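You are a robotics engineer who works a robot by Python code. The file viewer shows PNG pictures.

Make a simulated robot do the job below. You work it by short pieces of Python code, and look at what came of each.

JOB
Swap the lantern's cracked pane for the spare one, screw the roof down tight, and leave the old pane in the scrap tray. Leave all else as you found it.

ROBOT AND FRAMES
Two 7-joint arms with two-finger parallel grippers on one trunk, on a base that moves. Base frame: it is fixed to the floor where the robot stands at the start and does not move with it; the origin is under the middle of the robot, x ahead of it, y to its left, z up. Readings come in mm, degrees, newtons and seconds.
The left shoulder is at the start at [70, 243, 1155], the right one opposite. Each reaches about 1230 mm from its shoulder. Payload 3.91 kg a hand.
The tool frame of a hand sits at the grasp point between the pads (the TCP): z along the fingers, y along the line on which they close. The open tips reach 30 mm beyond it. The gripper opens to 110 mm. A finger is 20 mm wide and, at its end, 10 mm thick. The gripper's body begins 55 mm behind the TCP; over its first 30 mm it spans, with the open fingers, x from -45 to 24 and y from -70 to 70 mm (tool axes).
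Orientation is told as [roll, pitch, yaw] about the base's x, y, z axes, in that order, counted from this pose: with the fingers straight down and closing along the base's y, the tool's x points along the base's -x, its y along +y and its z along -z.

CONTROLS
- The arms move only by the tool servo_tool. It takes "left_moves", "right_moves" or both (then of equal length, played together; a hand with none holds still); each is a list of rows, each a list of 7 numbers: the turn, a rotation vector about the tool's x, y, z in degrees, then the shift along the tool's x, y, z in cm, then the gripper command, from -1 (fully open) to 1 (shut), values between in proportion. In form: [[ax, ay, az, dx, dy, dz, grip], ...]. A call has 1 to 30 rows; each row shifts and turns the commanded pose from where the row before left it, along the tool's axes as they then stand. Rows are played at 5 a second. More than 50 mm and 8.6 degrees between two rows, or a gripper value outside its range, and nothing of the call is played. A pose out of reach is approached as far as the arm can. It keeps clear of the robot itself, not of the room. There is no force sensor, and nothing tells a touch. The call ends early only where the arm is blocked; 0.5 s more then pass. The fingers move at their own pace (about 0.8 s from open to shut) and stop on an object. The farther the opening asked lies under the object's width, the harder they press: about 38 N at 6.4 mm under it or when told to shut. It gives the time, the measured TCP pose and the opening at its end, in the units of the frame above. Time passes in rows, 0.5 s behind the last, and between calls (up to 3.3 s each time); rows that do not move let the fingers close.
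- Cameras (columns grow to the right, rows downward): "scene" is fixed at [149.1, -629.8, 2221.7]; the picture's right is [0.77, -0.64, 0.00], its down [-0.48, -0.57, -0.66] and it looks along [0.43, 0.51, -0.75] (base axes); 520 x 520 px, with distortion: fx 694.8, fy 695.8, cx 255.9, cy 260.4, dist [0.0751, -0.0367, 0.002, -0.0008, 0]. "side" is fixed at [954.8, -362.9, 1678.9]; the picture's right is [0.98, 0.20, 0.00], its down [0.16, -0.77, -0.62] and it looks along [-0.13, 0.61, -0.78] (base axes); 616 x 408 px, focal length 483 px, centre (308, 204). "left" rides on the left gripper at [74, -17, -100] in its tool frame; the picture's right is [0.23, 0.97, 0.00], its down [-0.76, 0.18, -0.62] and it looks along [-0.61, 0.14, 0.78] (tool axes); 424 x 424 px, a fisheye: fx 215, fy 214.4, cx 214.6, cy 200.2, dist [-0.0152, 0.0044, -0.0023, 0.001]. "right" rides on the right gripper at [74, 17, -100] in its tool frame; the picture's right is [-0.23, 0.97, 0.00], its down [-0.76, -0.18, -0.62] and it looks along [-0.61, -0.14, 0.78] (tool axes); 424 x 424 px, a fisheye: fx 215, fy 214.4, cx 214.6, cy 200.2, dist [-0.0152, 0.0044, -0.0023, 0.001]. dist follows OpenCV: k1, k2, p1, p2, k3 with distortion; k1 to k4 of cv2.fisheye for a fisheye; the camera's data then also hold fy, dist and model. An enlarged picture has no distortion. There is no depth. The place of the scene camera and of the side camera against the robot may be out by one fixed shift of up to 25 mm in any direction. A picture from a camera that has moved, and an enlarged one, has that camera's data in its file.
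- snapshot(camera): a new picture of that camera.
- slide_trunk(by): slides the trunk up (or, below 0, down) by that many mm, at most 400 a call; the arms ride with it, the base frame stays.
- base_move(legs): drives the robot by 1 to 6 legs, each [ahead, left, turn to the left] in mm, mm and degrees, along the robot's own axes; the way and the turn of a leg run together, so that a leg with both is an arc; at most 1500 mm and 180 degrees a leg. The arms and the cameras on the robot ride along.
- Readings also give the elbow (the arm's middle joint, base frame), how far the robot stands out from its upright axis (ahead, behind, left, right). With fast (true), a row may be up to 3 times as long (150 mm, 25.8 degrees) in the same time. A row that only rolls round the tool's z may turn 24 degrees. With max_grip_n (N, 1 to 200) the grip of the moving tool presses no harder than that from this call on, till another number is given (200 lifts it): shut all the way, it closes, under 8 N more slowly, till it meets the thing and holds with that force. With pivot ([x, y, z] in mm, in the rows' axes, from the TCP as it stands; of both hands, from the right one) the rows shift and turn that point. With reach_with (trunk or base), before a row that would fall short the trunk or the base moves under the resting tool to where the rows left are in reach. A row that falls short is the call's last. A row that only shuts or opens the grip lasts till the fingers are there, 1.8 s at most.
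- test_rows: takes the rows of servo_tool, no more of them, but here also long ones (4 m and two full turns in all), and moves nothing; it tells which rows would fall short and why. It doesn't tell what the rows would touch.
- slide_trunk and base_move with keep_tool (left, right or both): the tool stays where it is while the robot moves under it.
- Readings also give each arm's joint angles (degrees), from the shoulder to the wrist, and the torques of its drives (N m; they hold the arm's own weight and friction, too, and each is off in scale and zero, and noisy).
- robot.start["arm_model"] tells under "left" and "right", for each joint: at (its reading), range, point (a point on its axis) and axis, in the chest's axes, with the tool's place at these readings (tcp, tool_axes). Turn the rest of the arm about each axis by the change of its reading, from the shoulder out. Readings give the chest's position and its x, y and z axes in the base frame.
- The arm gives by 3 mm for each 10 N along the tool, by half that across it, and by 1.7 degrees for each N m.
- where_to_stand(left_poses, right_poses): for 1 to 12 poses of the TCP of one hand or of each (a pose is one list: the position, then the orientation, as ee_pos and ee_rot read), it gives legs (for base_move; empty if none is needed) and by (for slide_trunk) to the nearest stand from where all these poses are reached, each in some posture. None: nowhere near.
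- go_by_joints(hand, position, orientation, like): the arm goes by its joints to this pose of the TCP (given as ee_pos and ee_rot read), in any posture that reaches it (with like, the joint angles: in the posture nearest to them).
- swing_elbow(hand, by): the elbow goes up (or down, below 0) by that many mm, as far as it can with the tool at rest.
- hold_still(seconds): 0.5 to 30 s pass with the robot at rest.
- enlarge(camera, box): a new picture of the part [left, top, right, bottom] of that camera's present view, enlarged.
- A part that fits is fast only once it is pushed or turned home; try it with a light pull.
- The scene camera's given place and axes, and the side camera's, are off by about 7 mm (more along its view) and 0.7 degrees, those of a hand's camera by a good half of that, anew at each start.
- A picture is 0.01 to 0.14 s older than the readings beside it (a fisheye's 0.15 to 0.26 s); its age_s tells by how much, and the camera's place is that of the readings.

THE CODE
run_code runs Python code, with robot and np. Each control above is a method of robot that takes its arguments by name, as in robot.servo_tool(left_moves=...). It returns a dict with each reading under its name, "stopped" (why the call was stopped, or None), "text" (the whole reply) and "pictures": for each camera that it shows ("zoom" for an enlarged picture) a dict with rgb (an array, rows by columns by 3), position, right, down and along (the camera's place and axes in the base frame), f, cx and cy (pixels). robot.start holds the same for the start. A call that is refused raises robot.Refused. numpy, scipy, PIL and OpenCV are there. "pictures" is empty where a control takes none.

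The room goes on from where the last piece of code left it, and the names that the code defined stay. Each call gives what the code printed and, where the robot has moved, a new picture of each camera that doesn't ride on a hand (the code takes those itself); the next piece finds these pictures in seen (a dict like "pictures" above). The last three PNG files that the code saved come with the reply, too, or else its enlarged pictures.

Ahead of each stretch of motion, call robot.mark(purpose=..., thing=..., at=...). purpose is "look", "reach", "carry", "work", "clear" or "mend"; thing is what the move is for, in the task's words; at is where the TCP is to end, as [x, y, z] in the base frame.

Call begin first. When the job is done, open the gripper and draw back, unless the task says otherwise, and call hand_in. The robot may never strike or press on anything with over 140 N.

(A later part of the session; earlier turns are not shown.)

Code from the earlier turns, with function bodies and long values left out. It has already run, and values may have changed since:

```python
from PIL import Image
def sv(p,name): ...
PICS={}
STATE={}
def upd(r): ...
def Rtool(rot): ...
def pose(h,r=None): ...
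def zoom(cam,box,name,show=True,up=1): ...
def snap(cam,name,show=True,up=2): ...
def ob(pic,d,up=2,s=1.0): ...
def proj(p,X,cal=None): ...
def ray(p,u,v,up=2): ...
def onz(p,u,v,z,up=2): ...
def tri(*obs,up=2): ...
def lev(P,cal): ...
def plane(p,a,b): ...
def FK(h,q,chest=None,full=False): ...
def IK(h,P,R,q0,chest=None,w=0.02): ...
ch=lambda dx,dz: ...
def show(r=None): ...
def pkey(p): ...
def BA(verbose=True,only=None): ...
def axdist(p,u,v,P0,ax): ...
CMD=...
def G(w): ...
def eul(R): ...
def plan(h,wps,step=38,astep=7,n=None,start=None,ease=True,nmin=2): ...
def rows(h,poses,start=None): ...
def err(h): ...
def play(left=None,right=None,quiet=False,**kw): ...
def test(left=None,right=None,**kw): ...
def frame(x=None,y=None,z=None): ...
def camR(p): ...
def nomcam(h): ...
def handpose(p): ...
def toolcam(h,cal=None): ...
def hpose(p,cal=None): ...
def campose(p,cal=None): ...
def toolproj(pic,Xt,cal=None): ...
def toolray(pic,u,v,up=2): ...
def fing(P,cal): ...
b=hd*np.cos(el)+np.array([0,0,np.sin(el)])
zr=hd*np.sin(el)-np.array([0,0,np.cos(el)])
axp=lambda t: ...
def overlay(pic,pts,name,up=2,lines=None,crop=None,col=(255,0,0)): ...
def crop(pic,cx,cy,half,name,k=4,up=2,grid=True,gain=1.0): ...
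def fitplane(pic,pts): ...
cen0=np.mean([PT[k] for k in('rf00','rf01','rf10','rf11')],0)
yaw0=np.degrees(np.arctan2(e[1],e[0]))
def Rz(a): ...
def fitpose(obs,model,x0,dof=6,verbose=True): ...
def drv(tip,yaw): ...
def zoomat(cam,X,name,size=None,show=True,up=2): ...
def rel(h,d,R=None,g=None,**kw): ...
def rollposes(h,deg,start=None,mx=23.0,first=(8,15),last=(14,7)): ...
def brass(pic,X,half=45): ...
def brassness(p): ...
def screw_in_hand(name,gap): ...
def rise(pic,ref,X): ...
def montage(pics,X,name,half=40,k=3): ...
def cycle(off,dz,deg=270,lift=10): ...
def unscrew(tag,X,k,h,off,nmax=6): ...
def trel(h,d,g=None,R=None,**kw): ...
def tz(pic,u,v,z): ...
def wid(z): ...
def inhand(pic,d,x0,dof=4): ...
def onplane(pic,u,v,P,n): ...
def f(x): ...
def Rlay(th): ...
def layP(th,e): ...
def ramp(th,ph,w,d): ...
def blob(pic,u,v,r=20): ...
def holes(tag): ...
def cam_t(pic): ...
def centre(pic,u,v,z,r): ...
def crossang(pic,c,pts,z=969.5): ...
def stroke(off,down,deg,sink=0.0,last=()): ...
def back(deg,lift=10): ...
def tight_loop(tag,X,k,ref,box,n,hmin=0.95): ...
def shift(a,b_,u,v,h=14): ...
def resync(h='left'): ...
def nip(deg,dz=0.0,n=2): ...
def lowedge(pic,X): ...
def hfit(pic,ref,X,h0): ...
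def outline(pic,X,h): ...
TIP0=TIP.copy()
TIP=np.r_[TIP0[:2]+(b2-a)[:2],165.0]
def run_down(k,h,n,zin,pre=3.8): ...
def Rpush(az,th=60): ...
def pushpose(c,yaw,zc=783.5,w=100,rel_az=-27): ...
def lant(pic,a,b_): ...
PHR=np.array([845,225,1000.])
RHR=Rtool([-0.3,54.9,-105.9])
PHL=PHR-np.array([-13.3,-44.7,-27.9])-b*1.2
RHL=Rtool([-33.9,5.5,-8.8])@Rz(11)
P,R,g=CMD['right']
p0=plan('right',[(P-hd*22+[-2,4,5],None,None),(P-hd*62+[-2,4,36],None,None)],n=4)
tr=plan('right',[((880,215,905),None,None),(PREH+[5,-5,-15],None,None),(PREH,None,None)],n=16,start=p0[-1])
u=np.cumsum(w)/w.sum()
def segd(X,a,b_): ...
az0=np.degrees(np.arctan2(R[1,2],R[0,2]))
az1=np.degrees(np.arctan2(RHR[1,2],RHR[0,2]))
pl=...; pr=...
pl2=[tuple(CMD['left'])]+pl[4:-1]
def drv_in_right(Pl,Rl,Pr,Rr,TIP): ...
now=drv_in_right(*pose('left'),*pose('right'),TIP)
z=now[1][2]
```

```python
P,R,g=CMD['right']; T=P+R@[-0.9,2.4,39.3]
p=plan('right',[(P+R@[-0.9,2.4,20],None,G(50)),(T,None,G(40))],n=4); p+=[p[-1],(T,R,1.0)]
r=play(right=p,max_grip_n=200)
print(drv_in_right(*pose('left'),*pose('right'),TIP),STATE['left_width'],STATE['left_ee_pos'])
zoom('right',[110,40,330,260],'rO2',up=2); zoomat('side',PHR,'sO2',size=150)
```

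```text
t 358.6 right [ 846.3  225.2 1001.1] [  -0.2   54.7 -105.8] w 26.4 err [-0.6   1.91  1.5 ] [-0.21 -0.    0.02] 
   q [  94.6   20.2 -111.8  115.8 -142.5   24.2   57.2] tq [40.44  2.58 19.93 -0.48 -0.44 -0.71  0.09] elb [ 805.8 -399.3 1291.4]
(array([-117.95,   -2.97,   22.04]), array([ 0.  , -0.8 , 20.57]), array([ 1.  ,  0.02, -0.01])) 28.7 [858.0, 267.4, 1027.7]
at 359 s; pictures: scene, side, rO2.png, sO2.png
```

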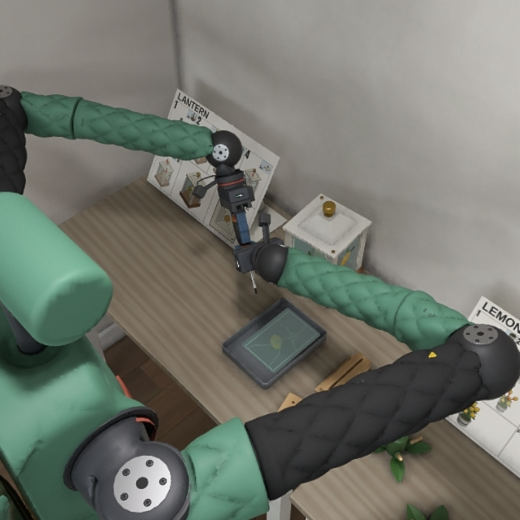

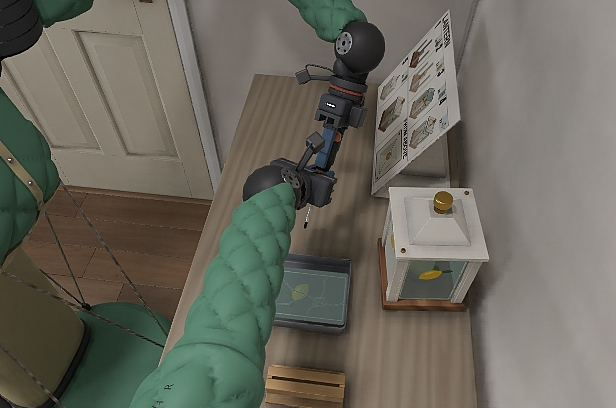

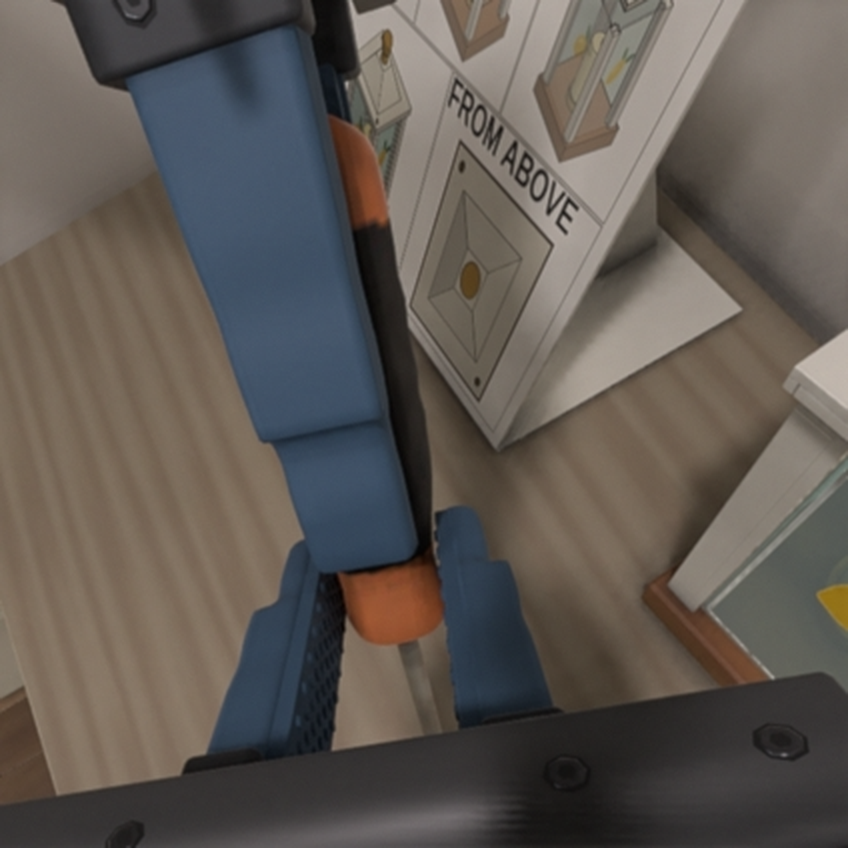

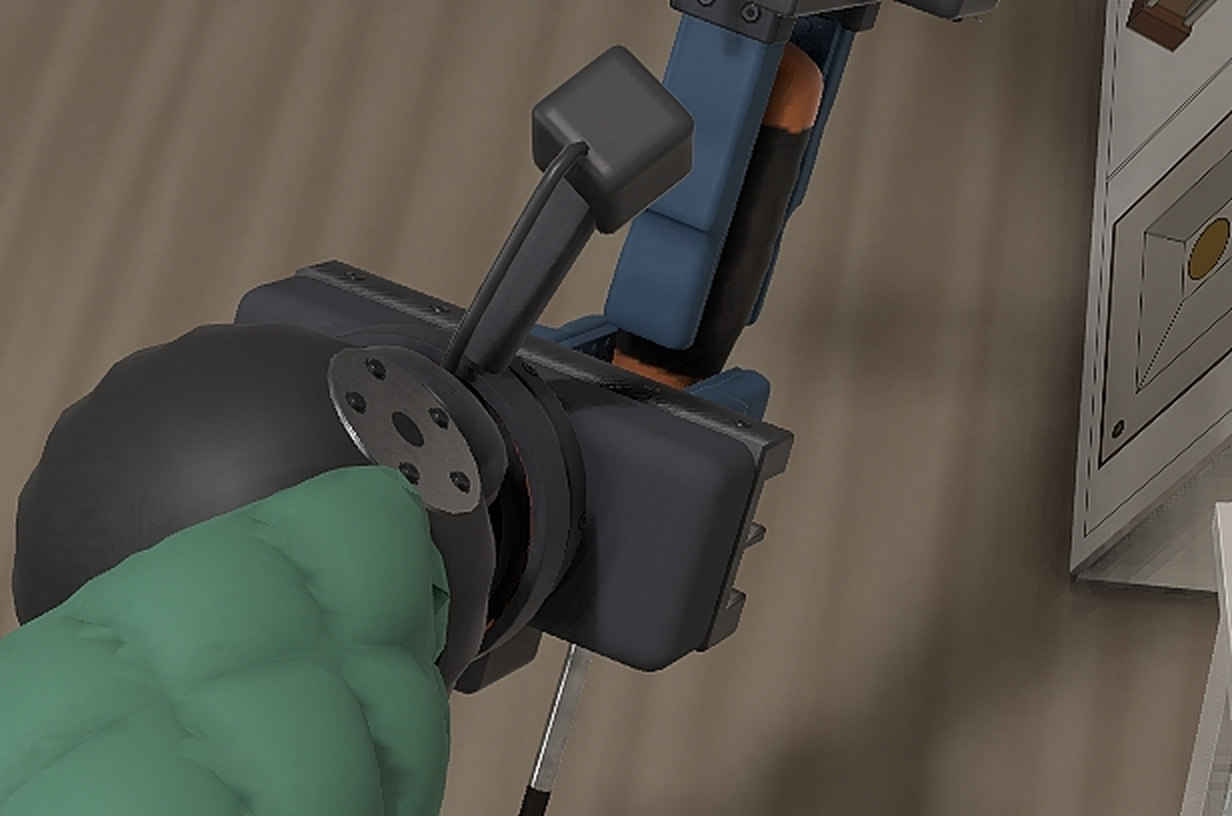

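```python
robot.mark(purpose="clear",thing="screwdriver",at=[875,329,1117])
P,R,g=CMD['left']; ax=-R[:,2]
pl=[(P,R,G(50))]+plan('left',[(P+ax*105,R,G(56))],n=4,start=(P,R,G(50)))
r=play(left=pl)
print(STATE['right_width'])
resync('right')
PPL=np.array([812.6,337.8,796.]); RPL=Rtool([-0.1,3,-105.5])
robot.mark(purpose="carry",thing="screwdriver",at=[float(x) for x in PPL])
pl=plan('left',[((915,335,1250),Rtool([-10,0,-18]),G(70))],n=8)
pr=plan('right',[((825,300,900),Rtool([-0.1,18,-105.6]),None),(PPL+[0,0,45],RPL,None),(PPL+[0,0,14],RPL,None)],step=30); pr+=[pr[-1]]
for q in pr: print(np.round(q[0]),np.round(q[0]+q[1]@[-118,0,22]),np.round(q[0]+q[1]@[90,0,21]))
test(left=pl,right=pr)
r=play(left=pl,right=pr)
zoom('right',[110,40,330,260],'rO3',up=2); zoomat('scene',PPL,'cO3',size=130)
```

```text
t 360.4 left [ 875.4  324.6 1114. ] [-34.3  -0.5 -17.9] w 55.9 err [ 0.07 -1.03  0.33] [0.04 0.17 0.01] 
   q [ 93.9  69.7 -93.  112.9 122.6 -75.7  20.8] tq [37.01 -3.46 17.07 -1.57  0.84  0.7   0.43] elb [ 504.2  736.7 1275.9]
26.4
[845. 231. 995.] [830. 179. 888.] [ 864.  299. 1054.]
[843. 240. 983.] [825. 179. 881.] [ 863.  313. 1036.]
[839. 253. 967.] [819. 181. 873.] [ 861.  331. 1010.]
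[835. 266. 949.] [812. 184. 864.] [859. 349. 983.]
[831. 279. 930.] [806. 189. 855.] [855. 365. 953.]
[827. 293. 910.] [800. 195. 847.] [852. 381. 923.]
[822. 309. 889.] [793. 204. 837.] [847. 398. 892.]
[816. 328. 866.] [786. 219. 826.] [841. 417. 859.]
[813. 338. 841.] [781. 225. 813.] [837. 425. 825.]
[813. 338. 820.] [781. 225. 792.] [837. 425. 804.]
[813. 338. 810.] [781. 225. 782.] [837. 425. 794.]
[813. 338. 810.] [781. 225. 782.] [837. 425. 794.]
12 every row is in reach
t 363.9 left [ 916.   333.7 1250.2] [-10.    0.  -18.5] w 70.1 err [ 1.  -1.3  0.2] [ 0.  -0.  -0.5] 
   q [107.6  61.6 -91.9 109.1 110.6 -94.7  31. ] tq [ 41.16 -10.1   16.16  -3.76   0.56   0.46   0.48] elb [ 562.2  701.7 1352.8]
t 363.9 right [813.1 335.7 811.4] [   0.2    2.9 -105.5] w 26.4 err [ 0.5 -2.1  1.4] [-0.18 -0.26 -0.02] 
   q [  92.7  -11.3 -121.8   86.9  -87.1   55.1   22.7] tq [44.7   0.22 19.98 -2.74 -0.5  -0.41 -0.05] elb [ 805.  -104.4 1270.7]
at 364 s; pictures: scene, side, rO3.png, cO3.png
```

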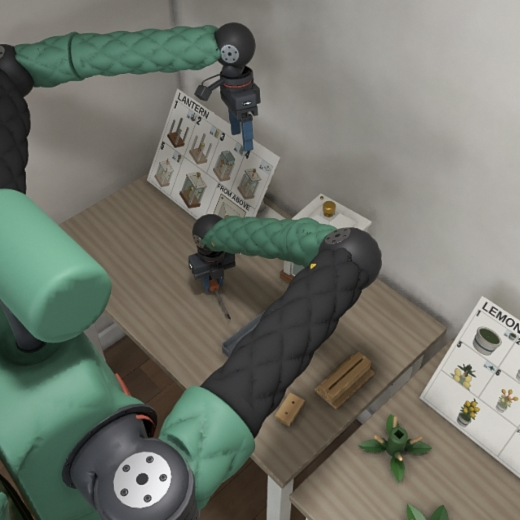

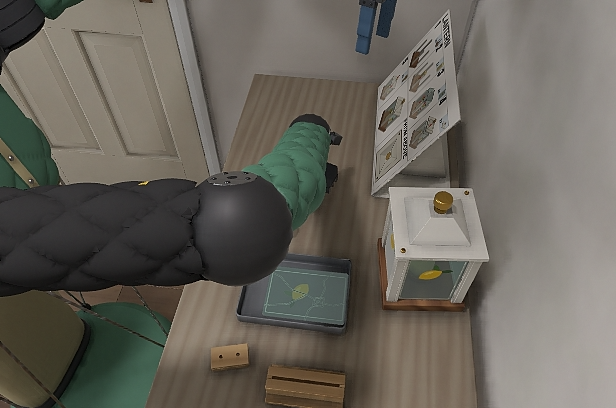

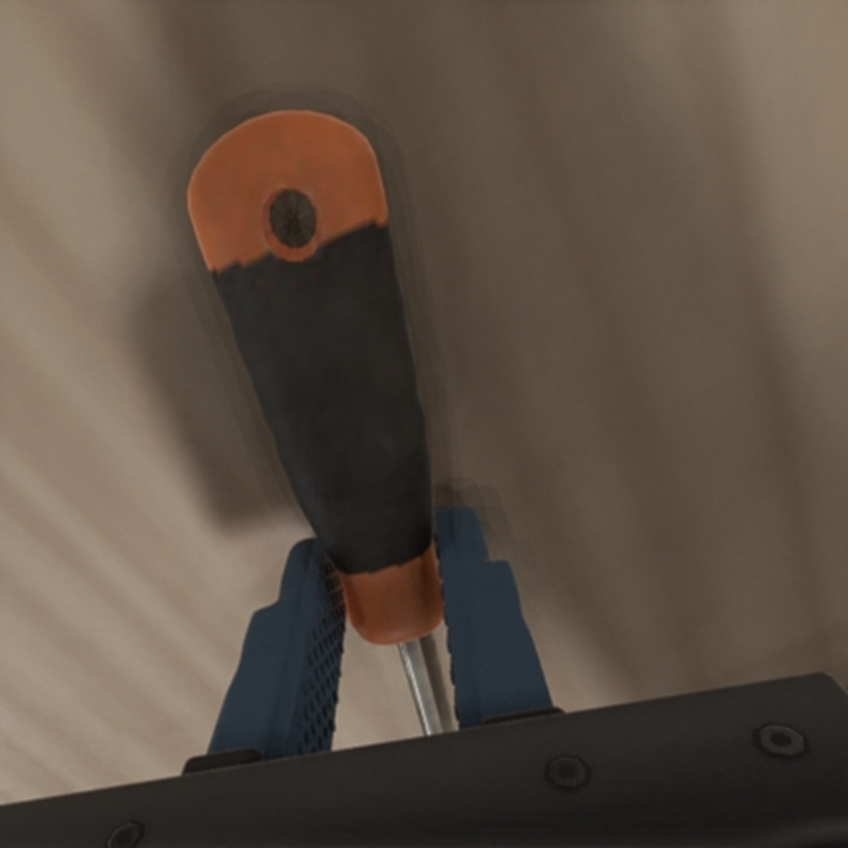

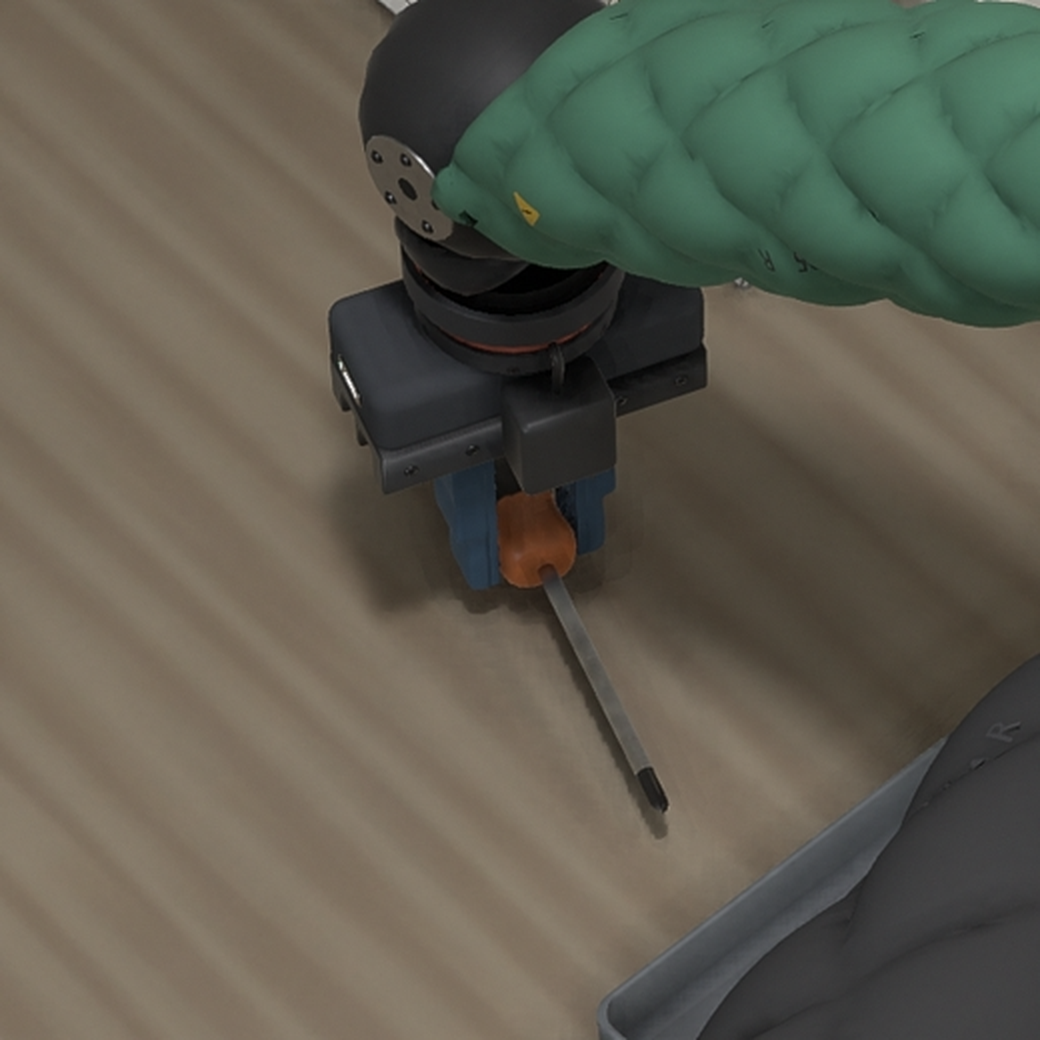

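```python
P,R,g=CMD['right']; d=np.array([-0.3,1.2,0])
p=[(P+d+[0,0,-7],R,1.0),(P+d+[0,0,-13],R,1.0),(P+d+[0,0,-16.6],R,1.0),(P+d+[0,0,-16.6],R,1.0)]
r=play(right=p)
zoom('right',[150,40,310,200],'rO4',show=False)
robot.mark(purpose="clear",thing="screwdriver",at=[812,338,840])
P=CMD['right'][0]
r=play(right=[(P,R,G(46)),(P,R,G(46))])
zoom('right',[150,40,310,200],'rO5',show=False)
o=Image.new('RGB',(424*3,424))
for i,k in enumerate(('r7','rO4','rO5')): o.paste(Image.fromarray(PICS[k]['rgb']),(424*i,0))
o.save('m.png')
```

```text
t 365.0 right [812.6 338.4 795.3] [   0.2    2.9 -105.4] w 26.4 err [ 0.3 -0.6  1.9] [-0.18 -0.26  0.08] 
   q [  88.6  -10.5 -119.8   85.5  -91.2   57.5   22.7] tq [43.75  0.46 20.71 -2.58 -0.33 -0.43  0.08] elb [ 810.  -112.7 1238.2]
t 366.2 right [813.1 338.1 793.4] [   0.1    2.7 -105.4] w 46.1 err [ 0.8 -0.9  0. ] [-0.34 -0.11  0.09] 
   q [  88.6  -10.5 -119.8   85.6  -91.1   57.6   22.6] tq [41.94 -1.02 19.71 -2.96 -0.52 -0.38  0.15] elb [ 810.  -112.7 1238.2]
at 366 s; pictures: scene, side, m.png
```

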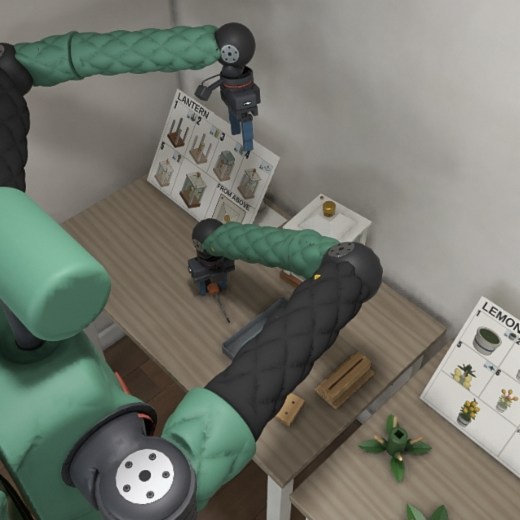

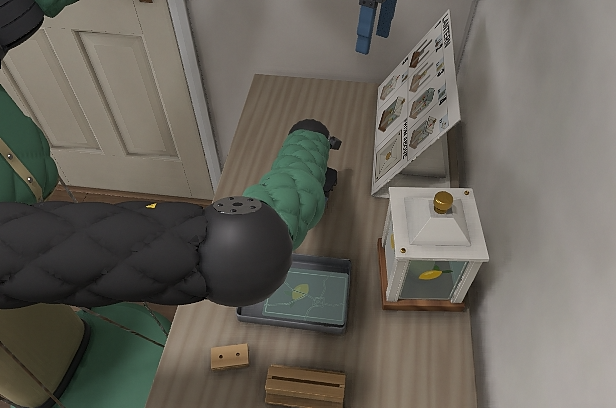

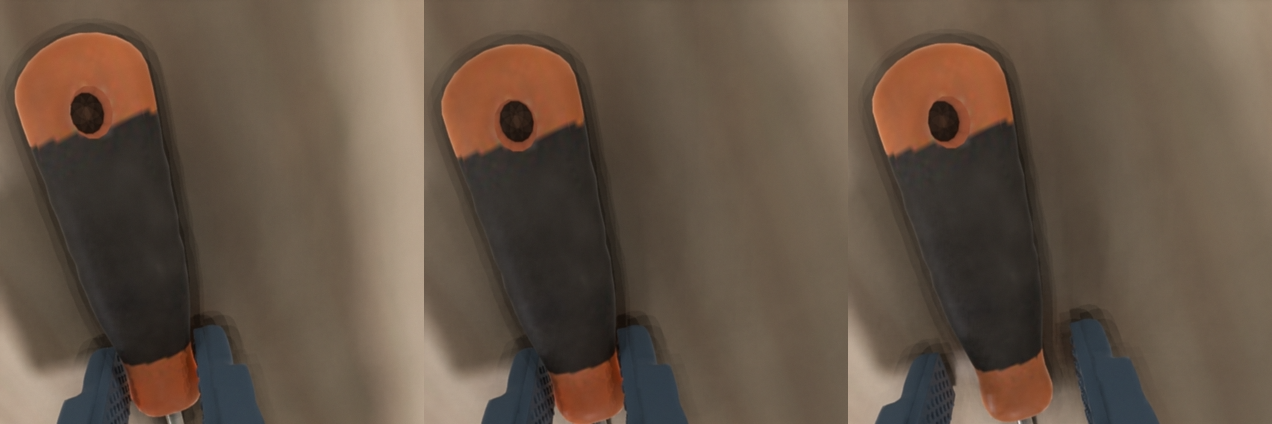

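```python
robot.mark(purpose="clear",thing="screwdriver",at=[700,-120,1080])
P,R,g=CMD['right']
p=plan('right',[(P+[0,0,55],R,G(52)),((770,200,980),Rtool([0,0,-95]),G(60)),((700,-120,1080),Rtool([0,0,-70]),G(70))],step=44); p+=[p[-1]]
test(right=p)
r=play(right=p)
zoom('side',[340,170,520,290],'sF1',up=2); zoom('scene',[265,180,395,310],'cF1',up=2); zoom('side',[190,200,400,408],'sF2',up=2)
```

```text
17 every row is in reach
t 370.6 right [ 698.3 -120.5 1081.5] [  0.3  -0.2 -70.1] w 69.1 err [-1.7 -0.5  1.5] [-0.09 -0.35 -0.1 ] 
   q [ 115.5   44.4 -116.6  140.9  -85.4   71.2  -18.3] tq [31.41 -7.83 16.31 -3.2  -0.59 -0.46  0.04] elb [ 662.2 -596.9 1431.9]
at 371 s; pictures: scene, side, sF1.png, cF1.png, sF2.png
```

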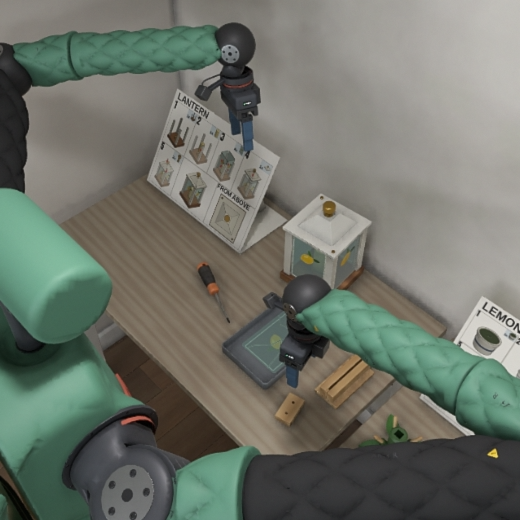

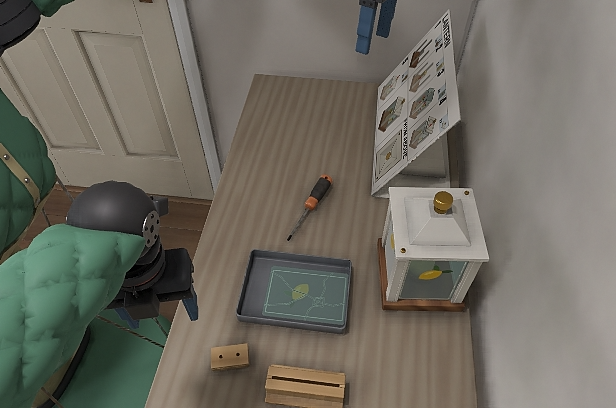

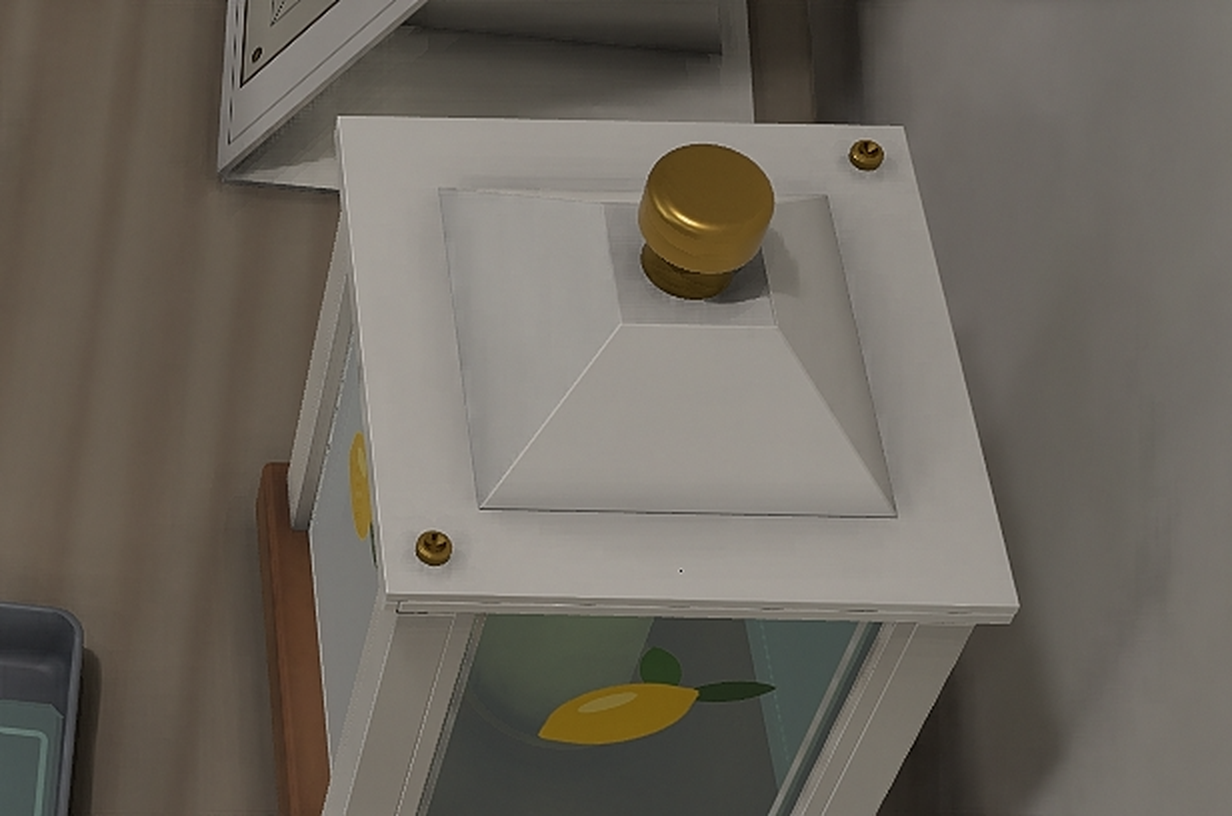

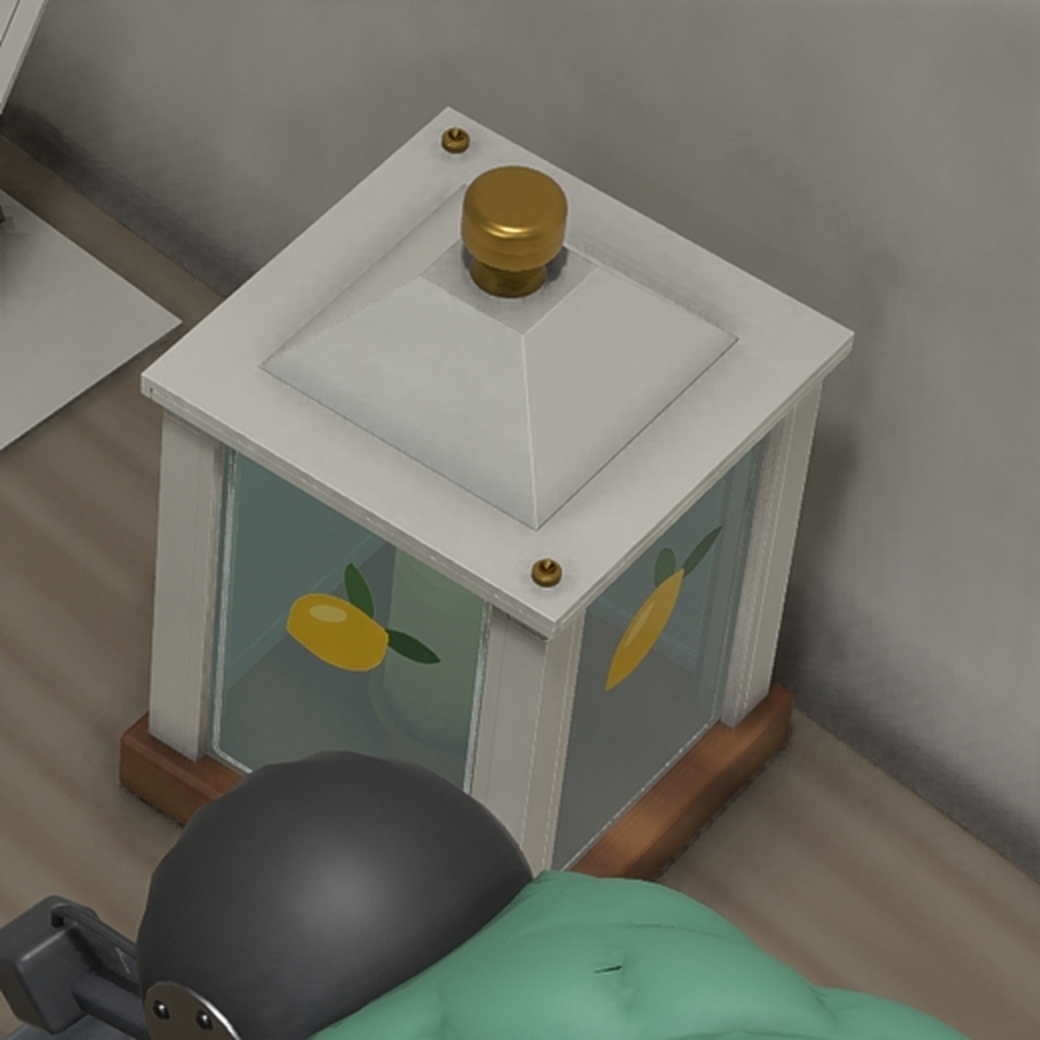

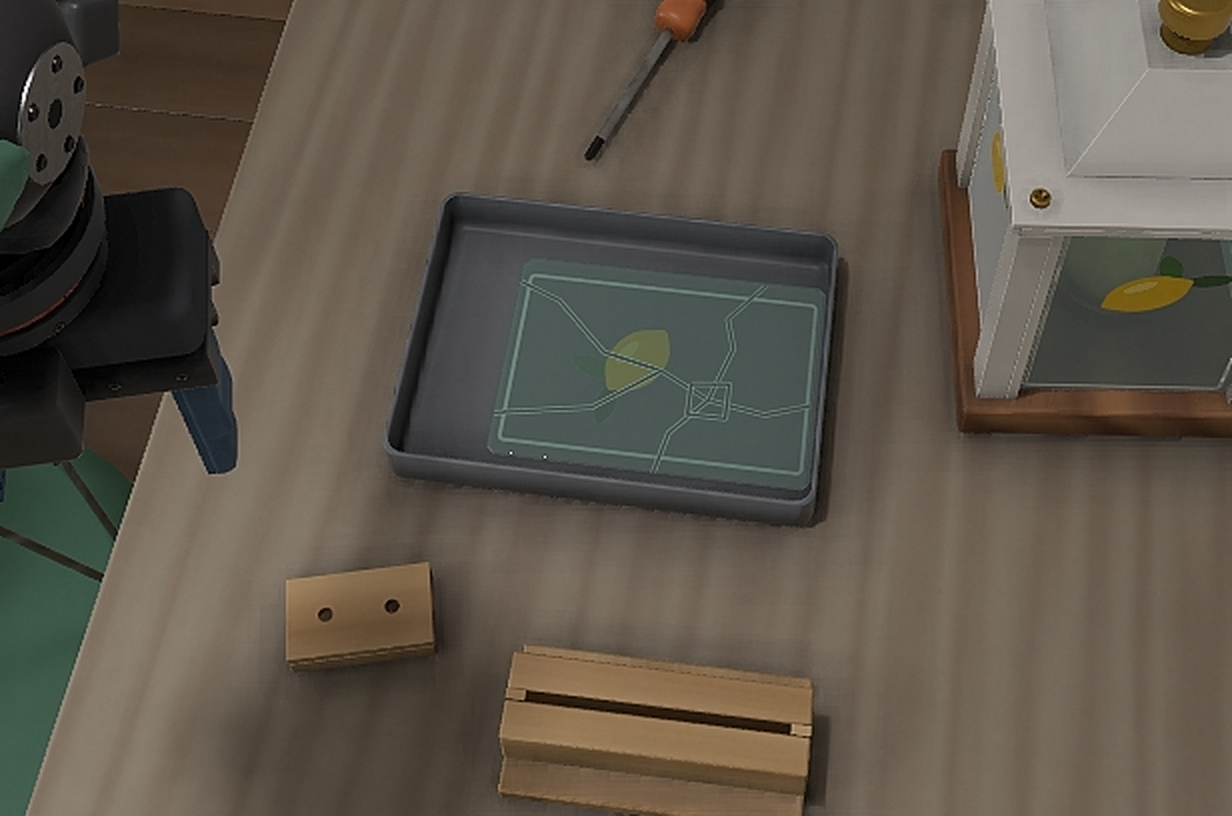

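```python
snap('side','sEnd',show=False); snap('scene','cEnd',show=False)
o=Image.new('RGB',(1232,408+520))
o.paste(Image.fromarray(PICS['s0']['rgb']),(0,0)); o.paste(Image.fromarray(PICS['sEnd']['rgb']),(616,0))
o.paste(Image.fromarray(PICS['c0']['rgb']),(0,408)); o.paste(Image.fromarray(PICS['cEnd']['rgb']),(616,408)); o.save('m.png')
print(lant('sF1',(434,541),(866,148)),cen0,yaw0); print('tip',onz('sF2',591,157,765)); show()
```

```text
(array([1074.18,  193.21]), np.float64(10.602943402273082)) [1076.33  182.12  962.01] 2.929893099498397
tip [782.24 227.59 765.  ]
t 370.6 stopped None
left [ 916.1  333.4 1250.2] [-10.    0.  -18.5] w 70.1 q [107.1  62.1 -92.3 109.  110.2 -94.1  30.3] elb [ 560.1  700.2 1355. ]
right [ 698.3 -120.5 1081.5] [  0.3  -0.2 -70.1] w 69.1 q [ 115.5   44.4 -116.6  140.9  -85.4   71.2  -18.3] elb [ 662.2 -596.9 1431.9]
at 371 s; pictures: m.png
```

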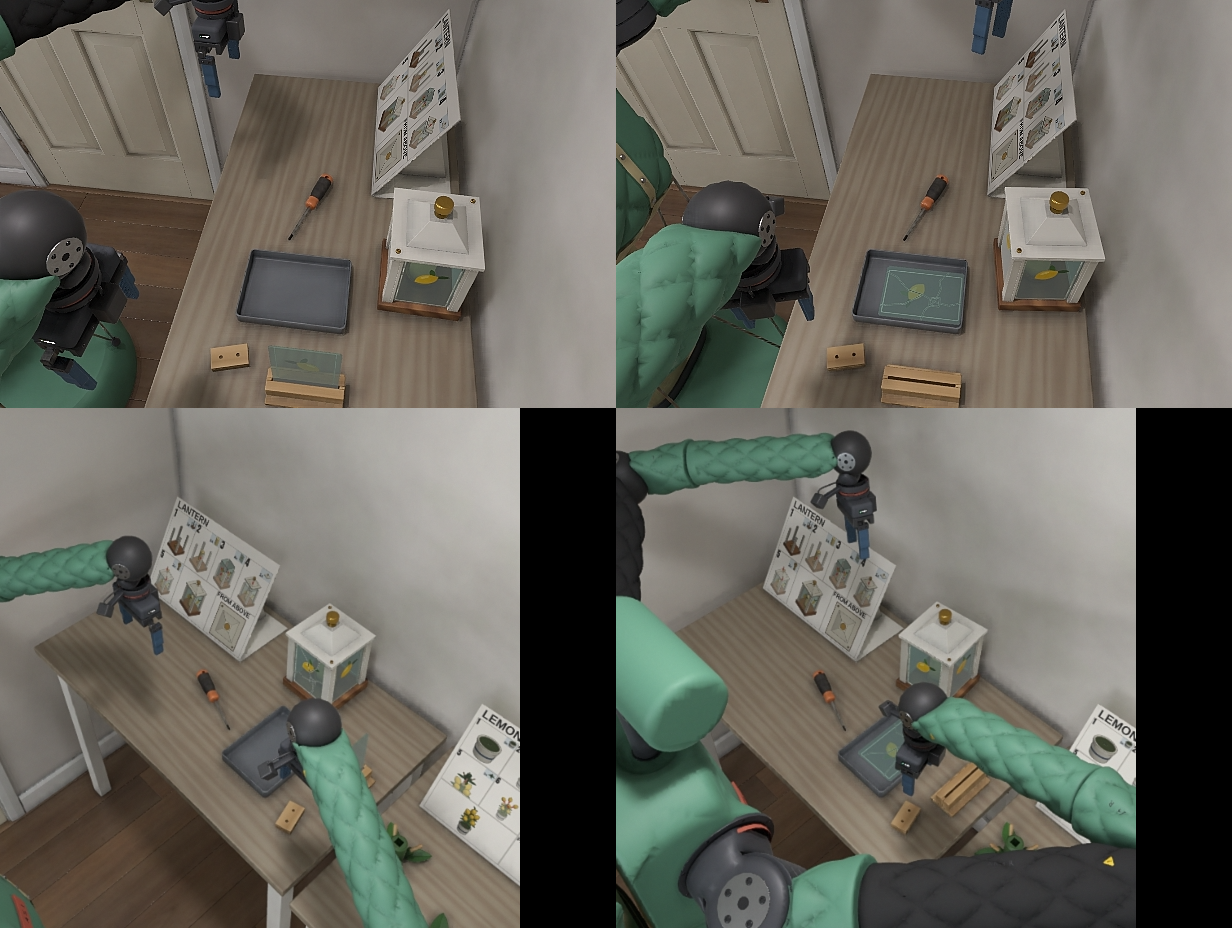

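Request:
hand_in()

```text
Handed in.
```

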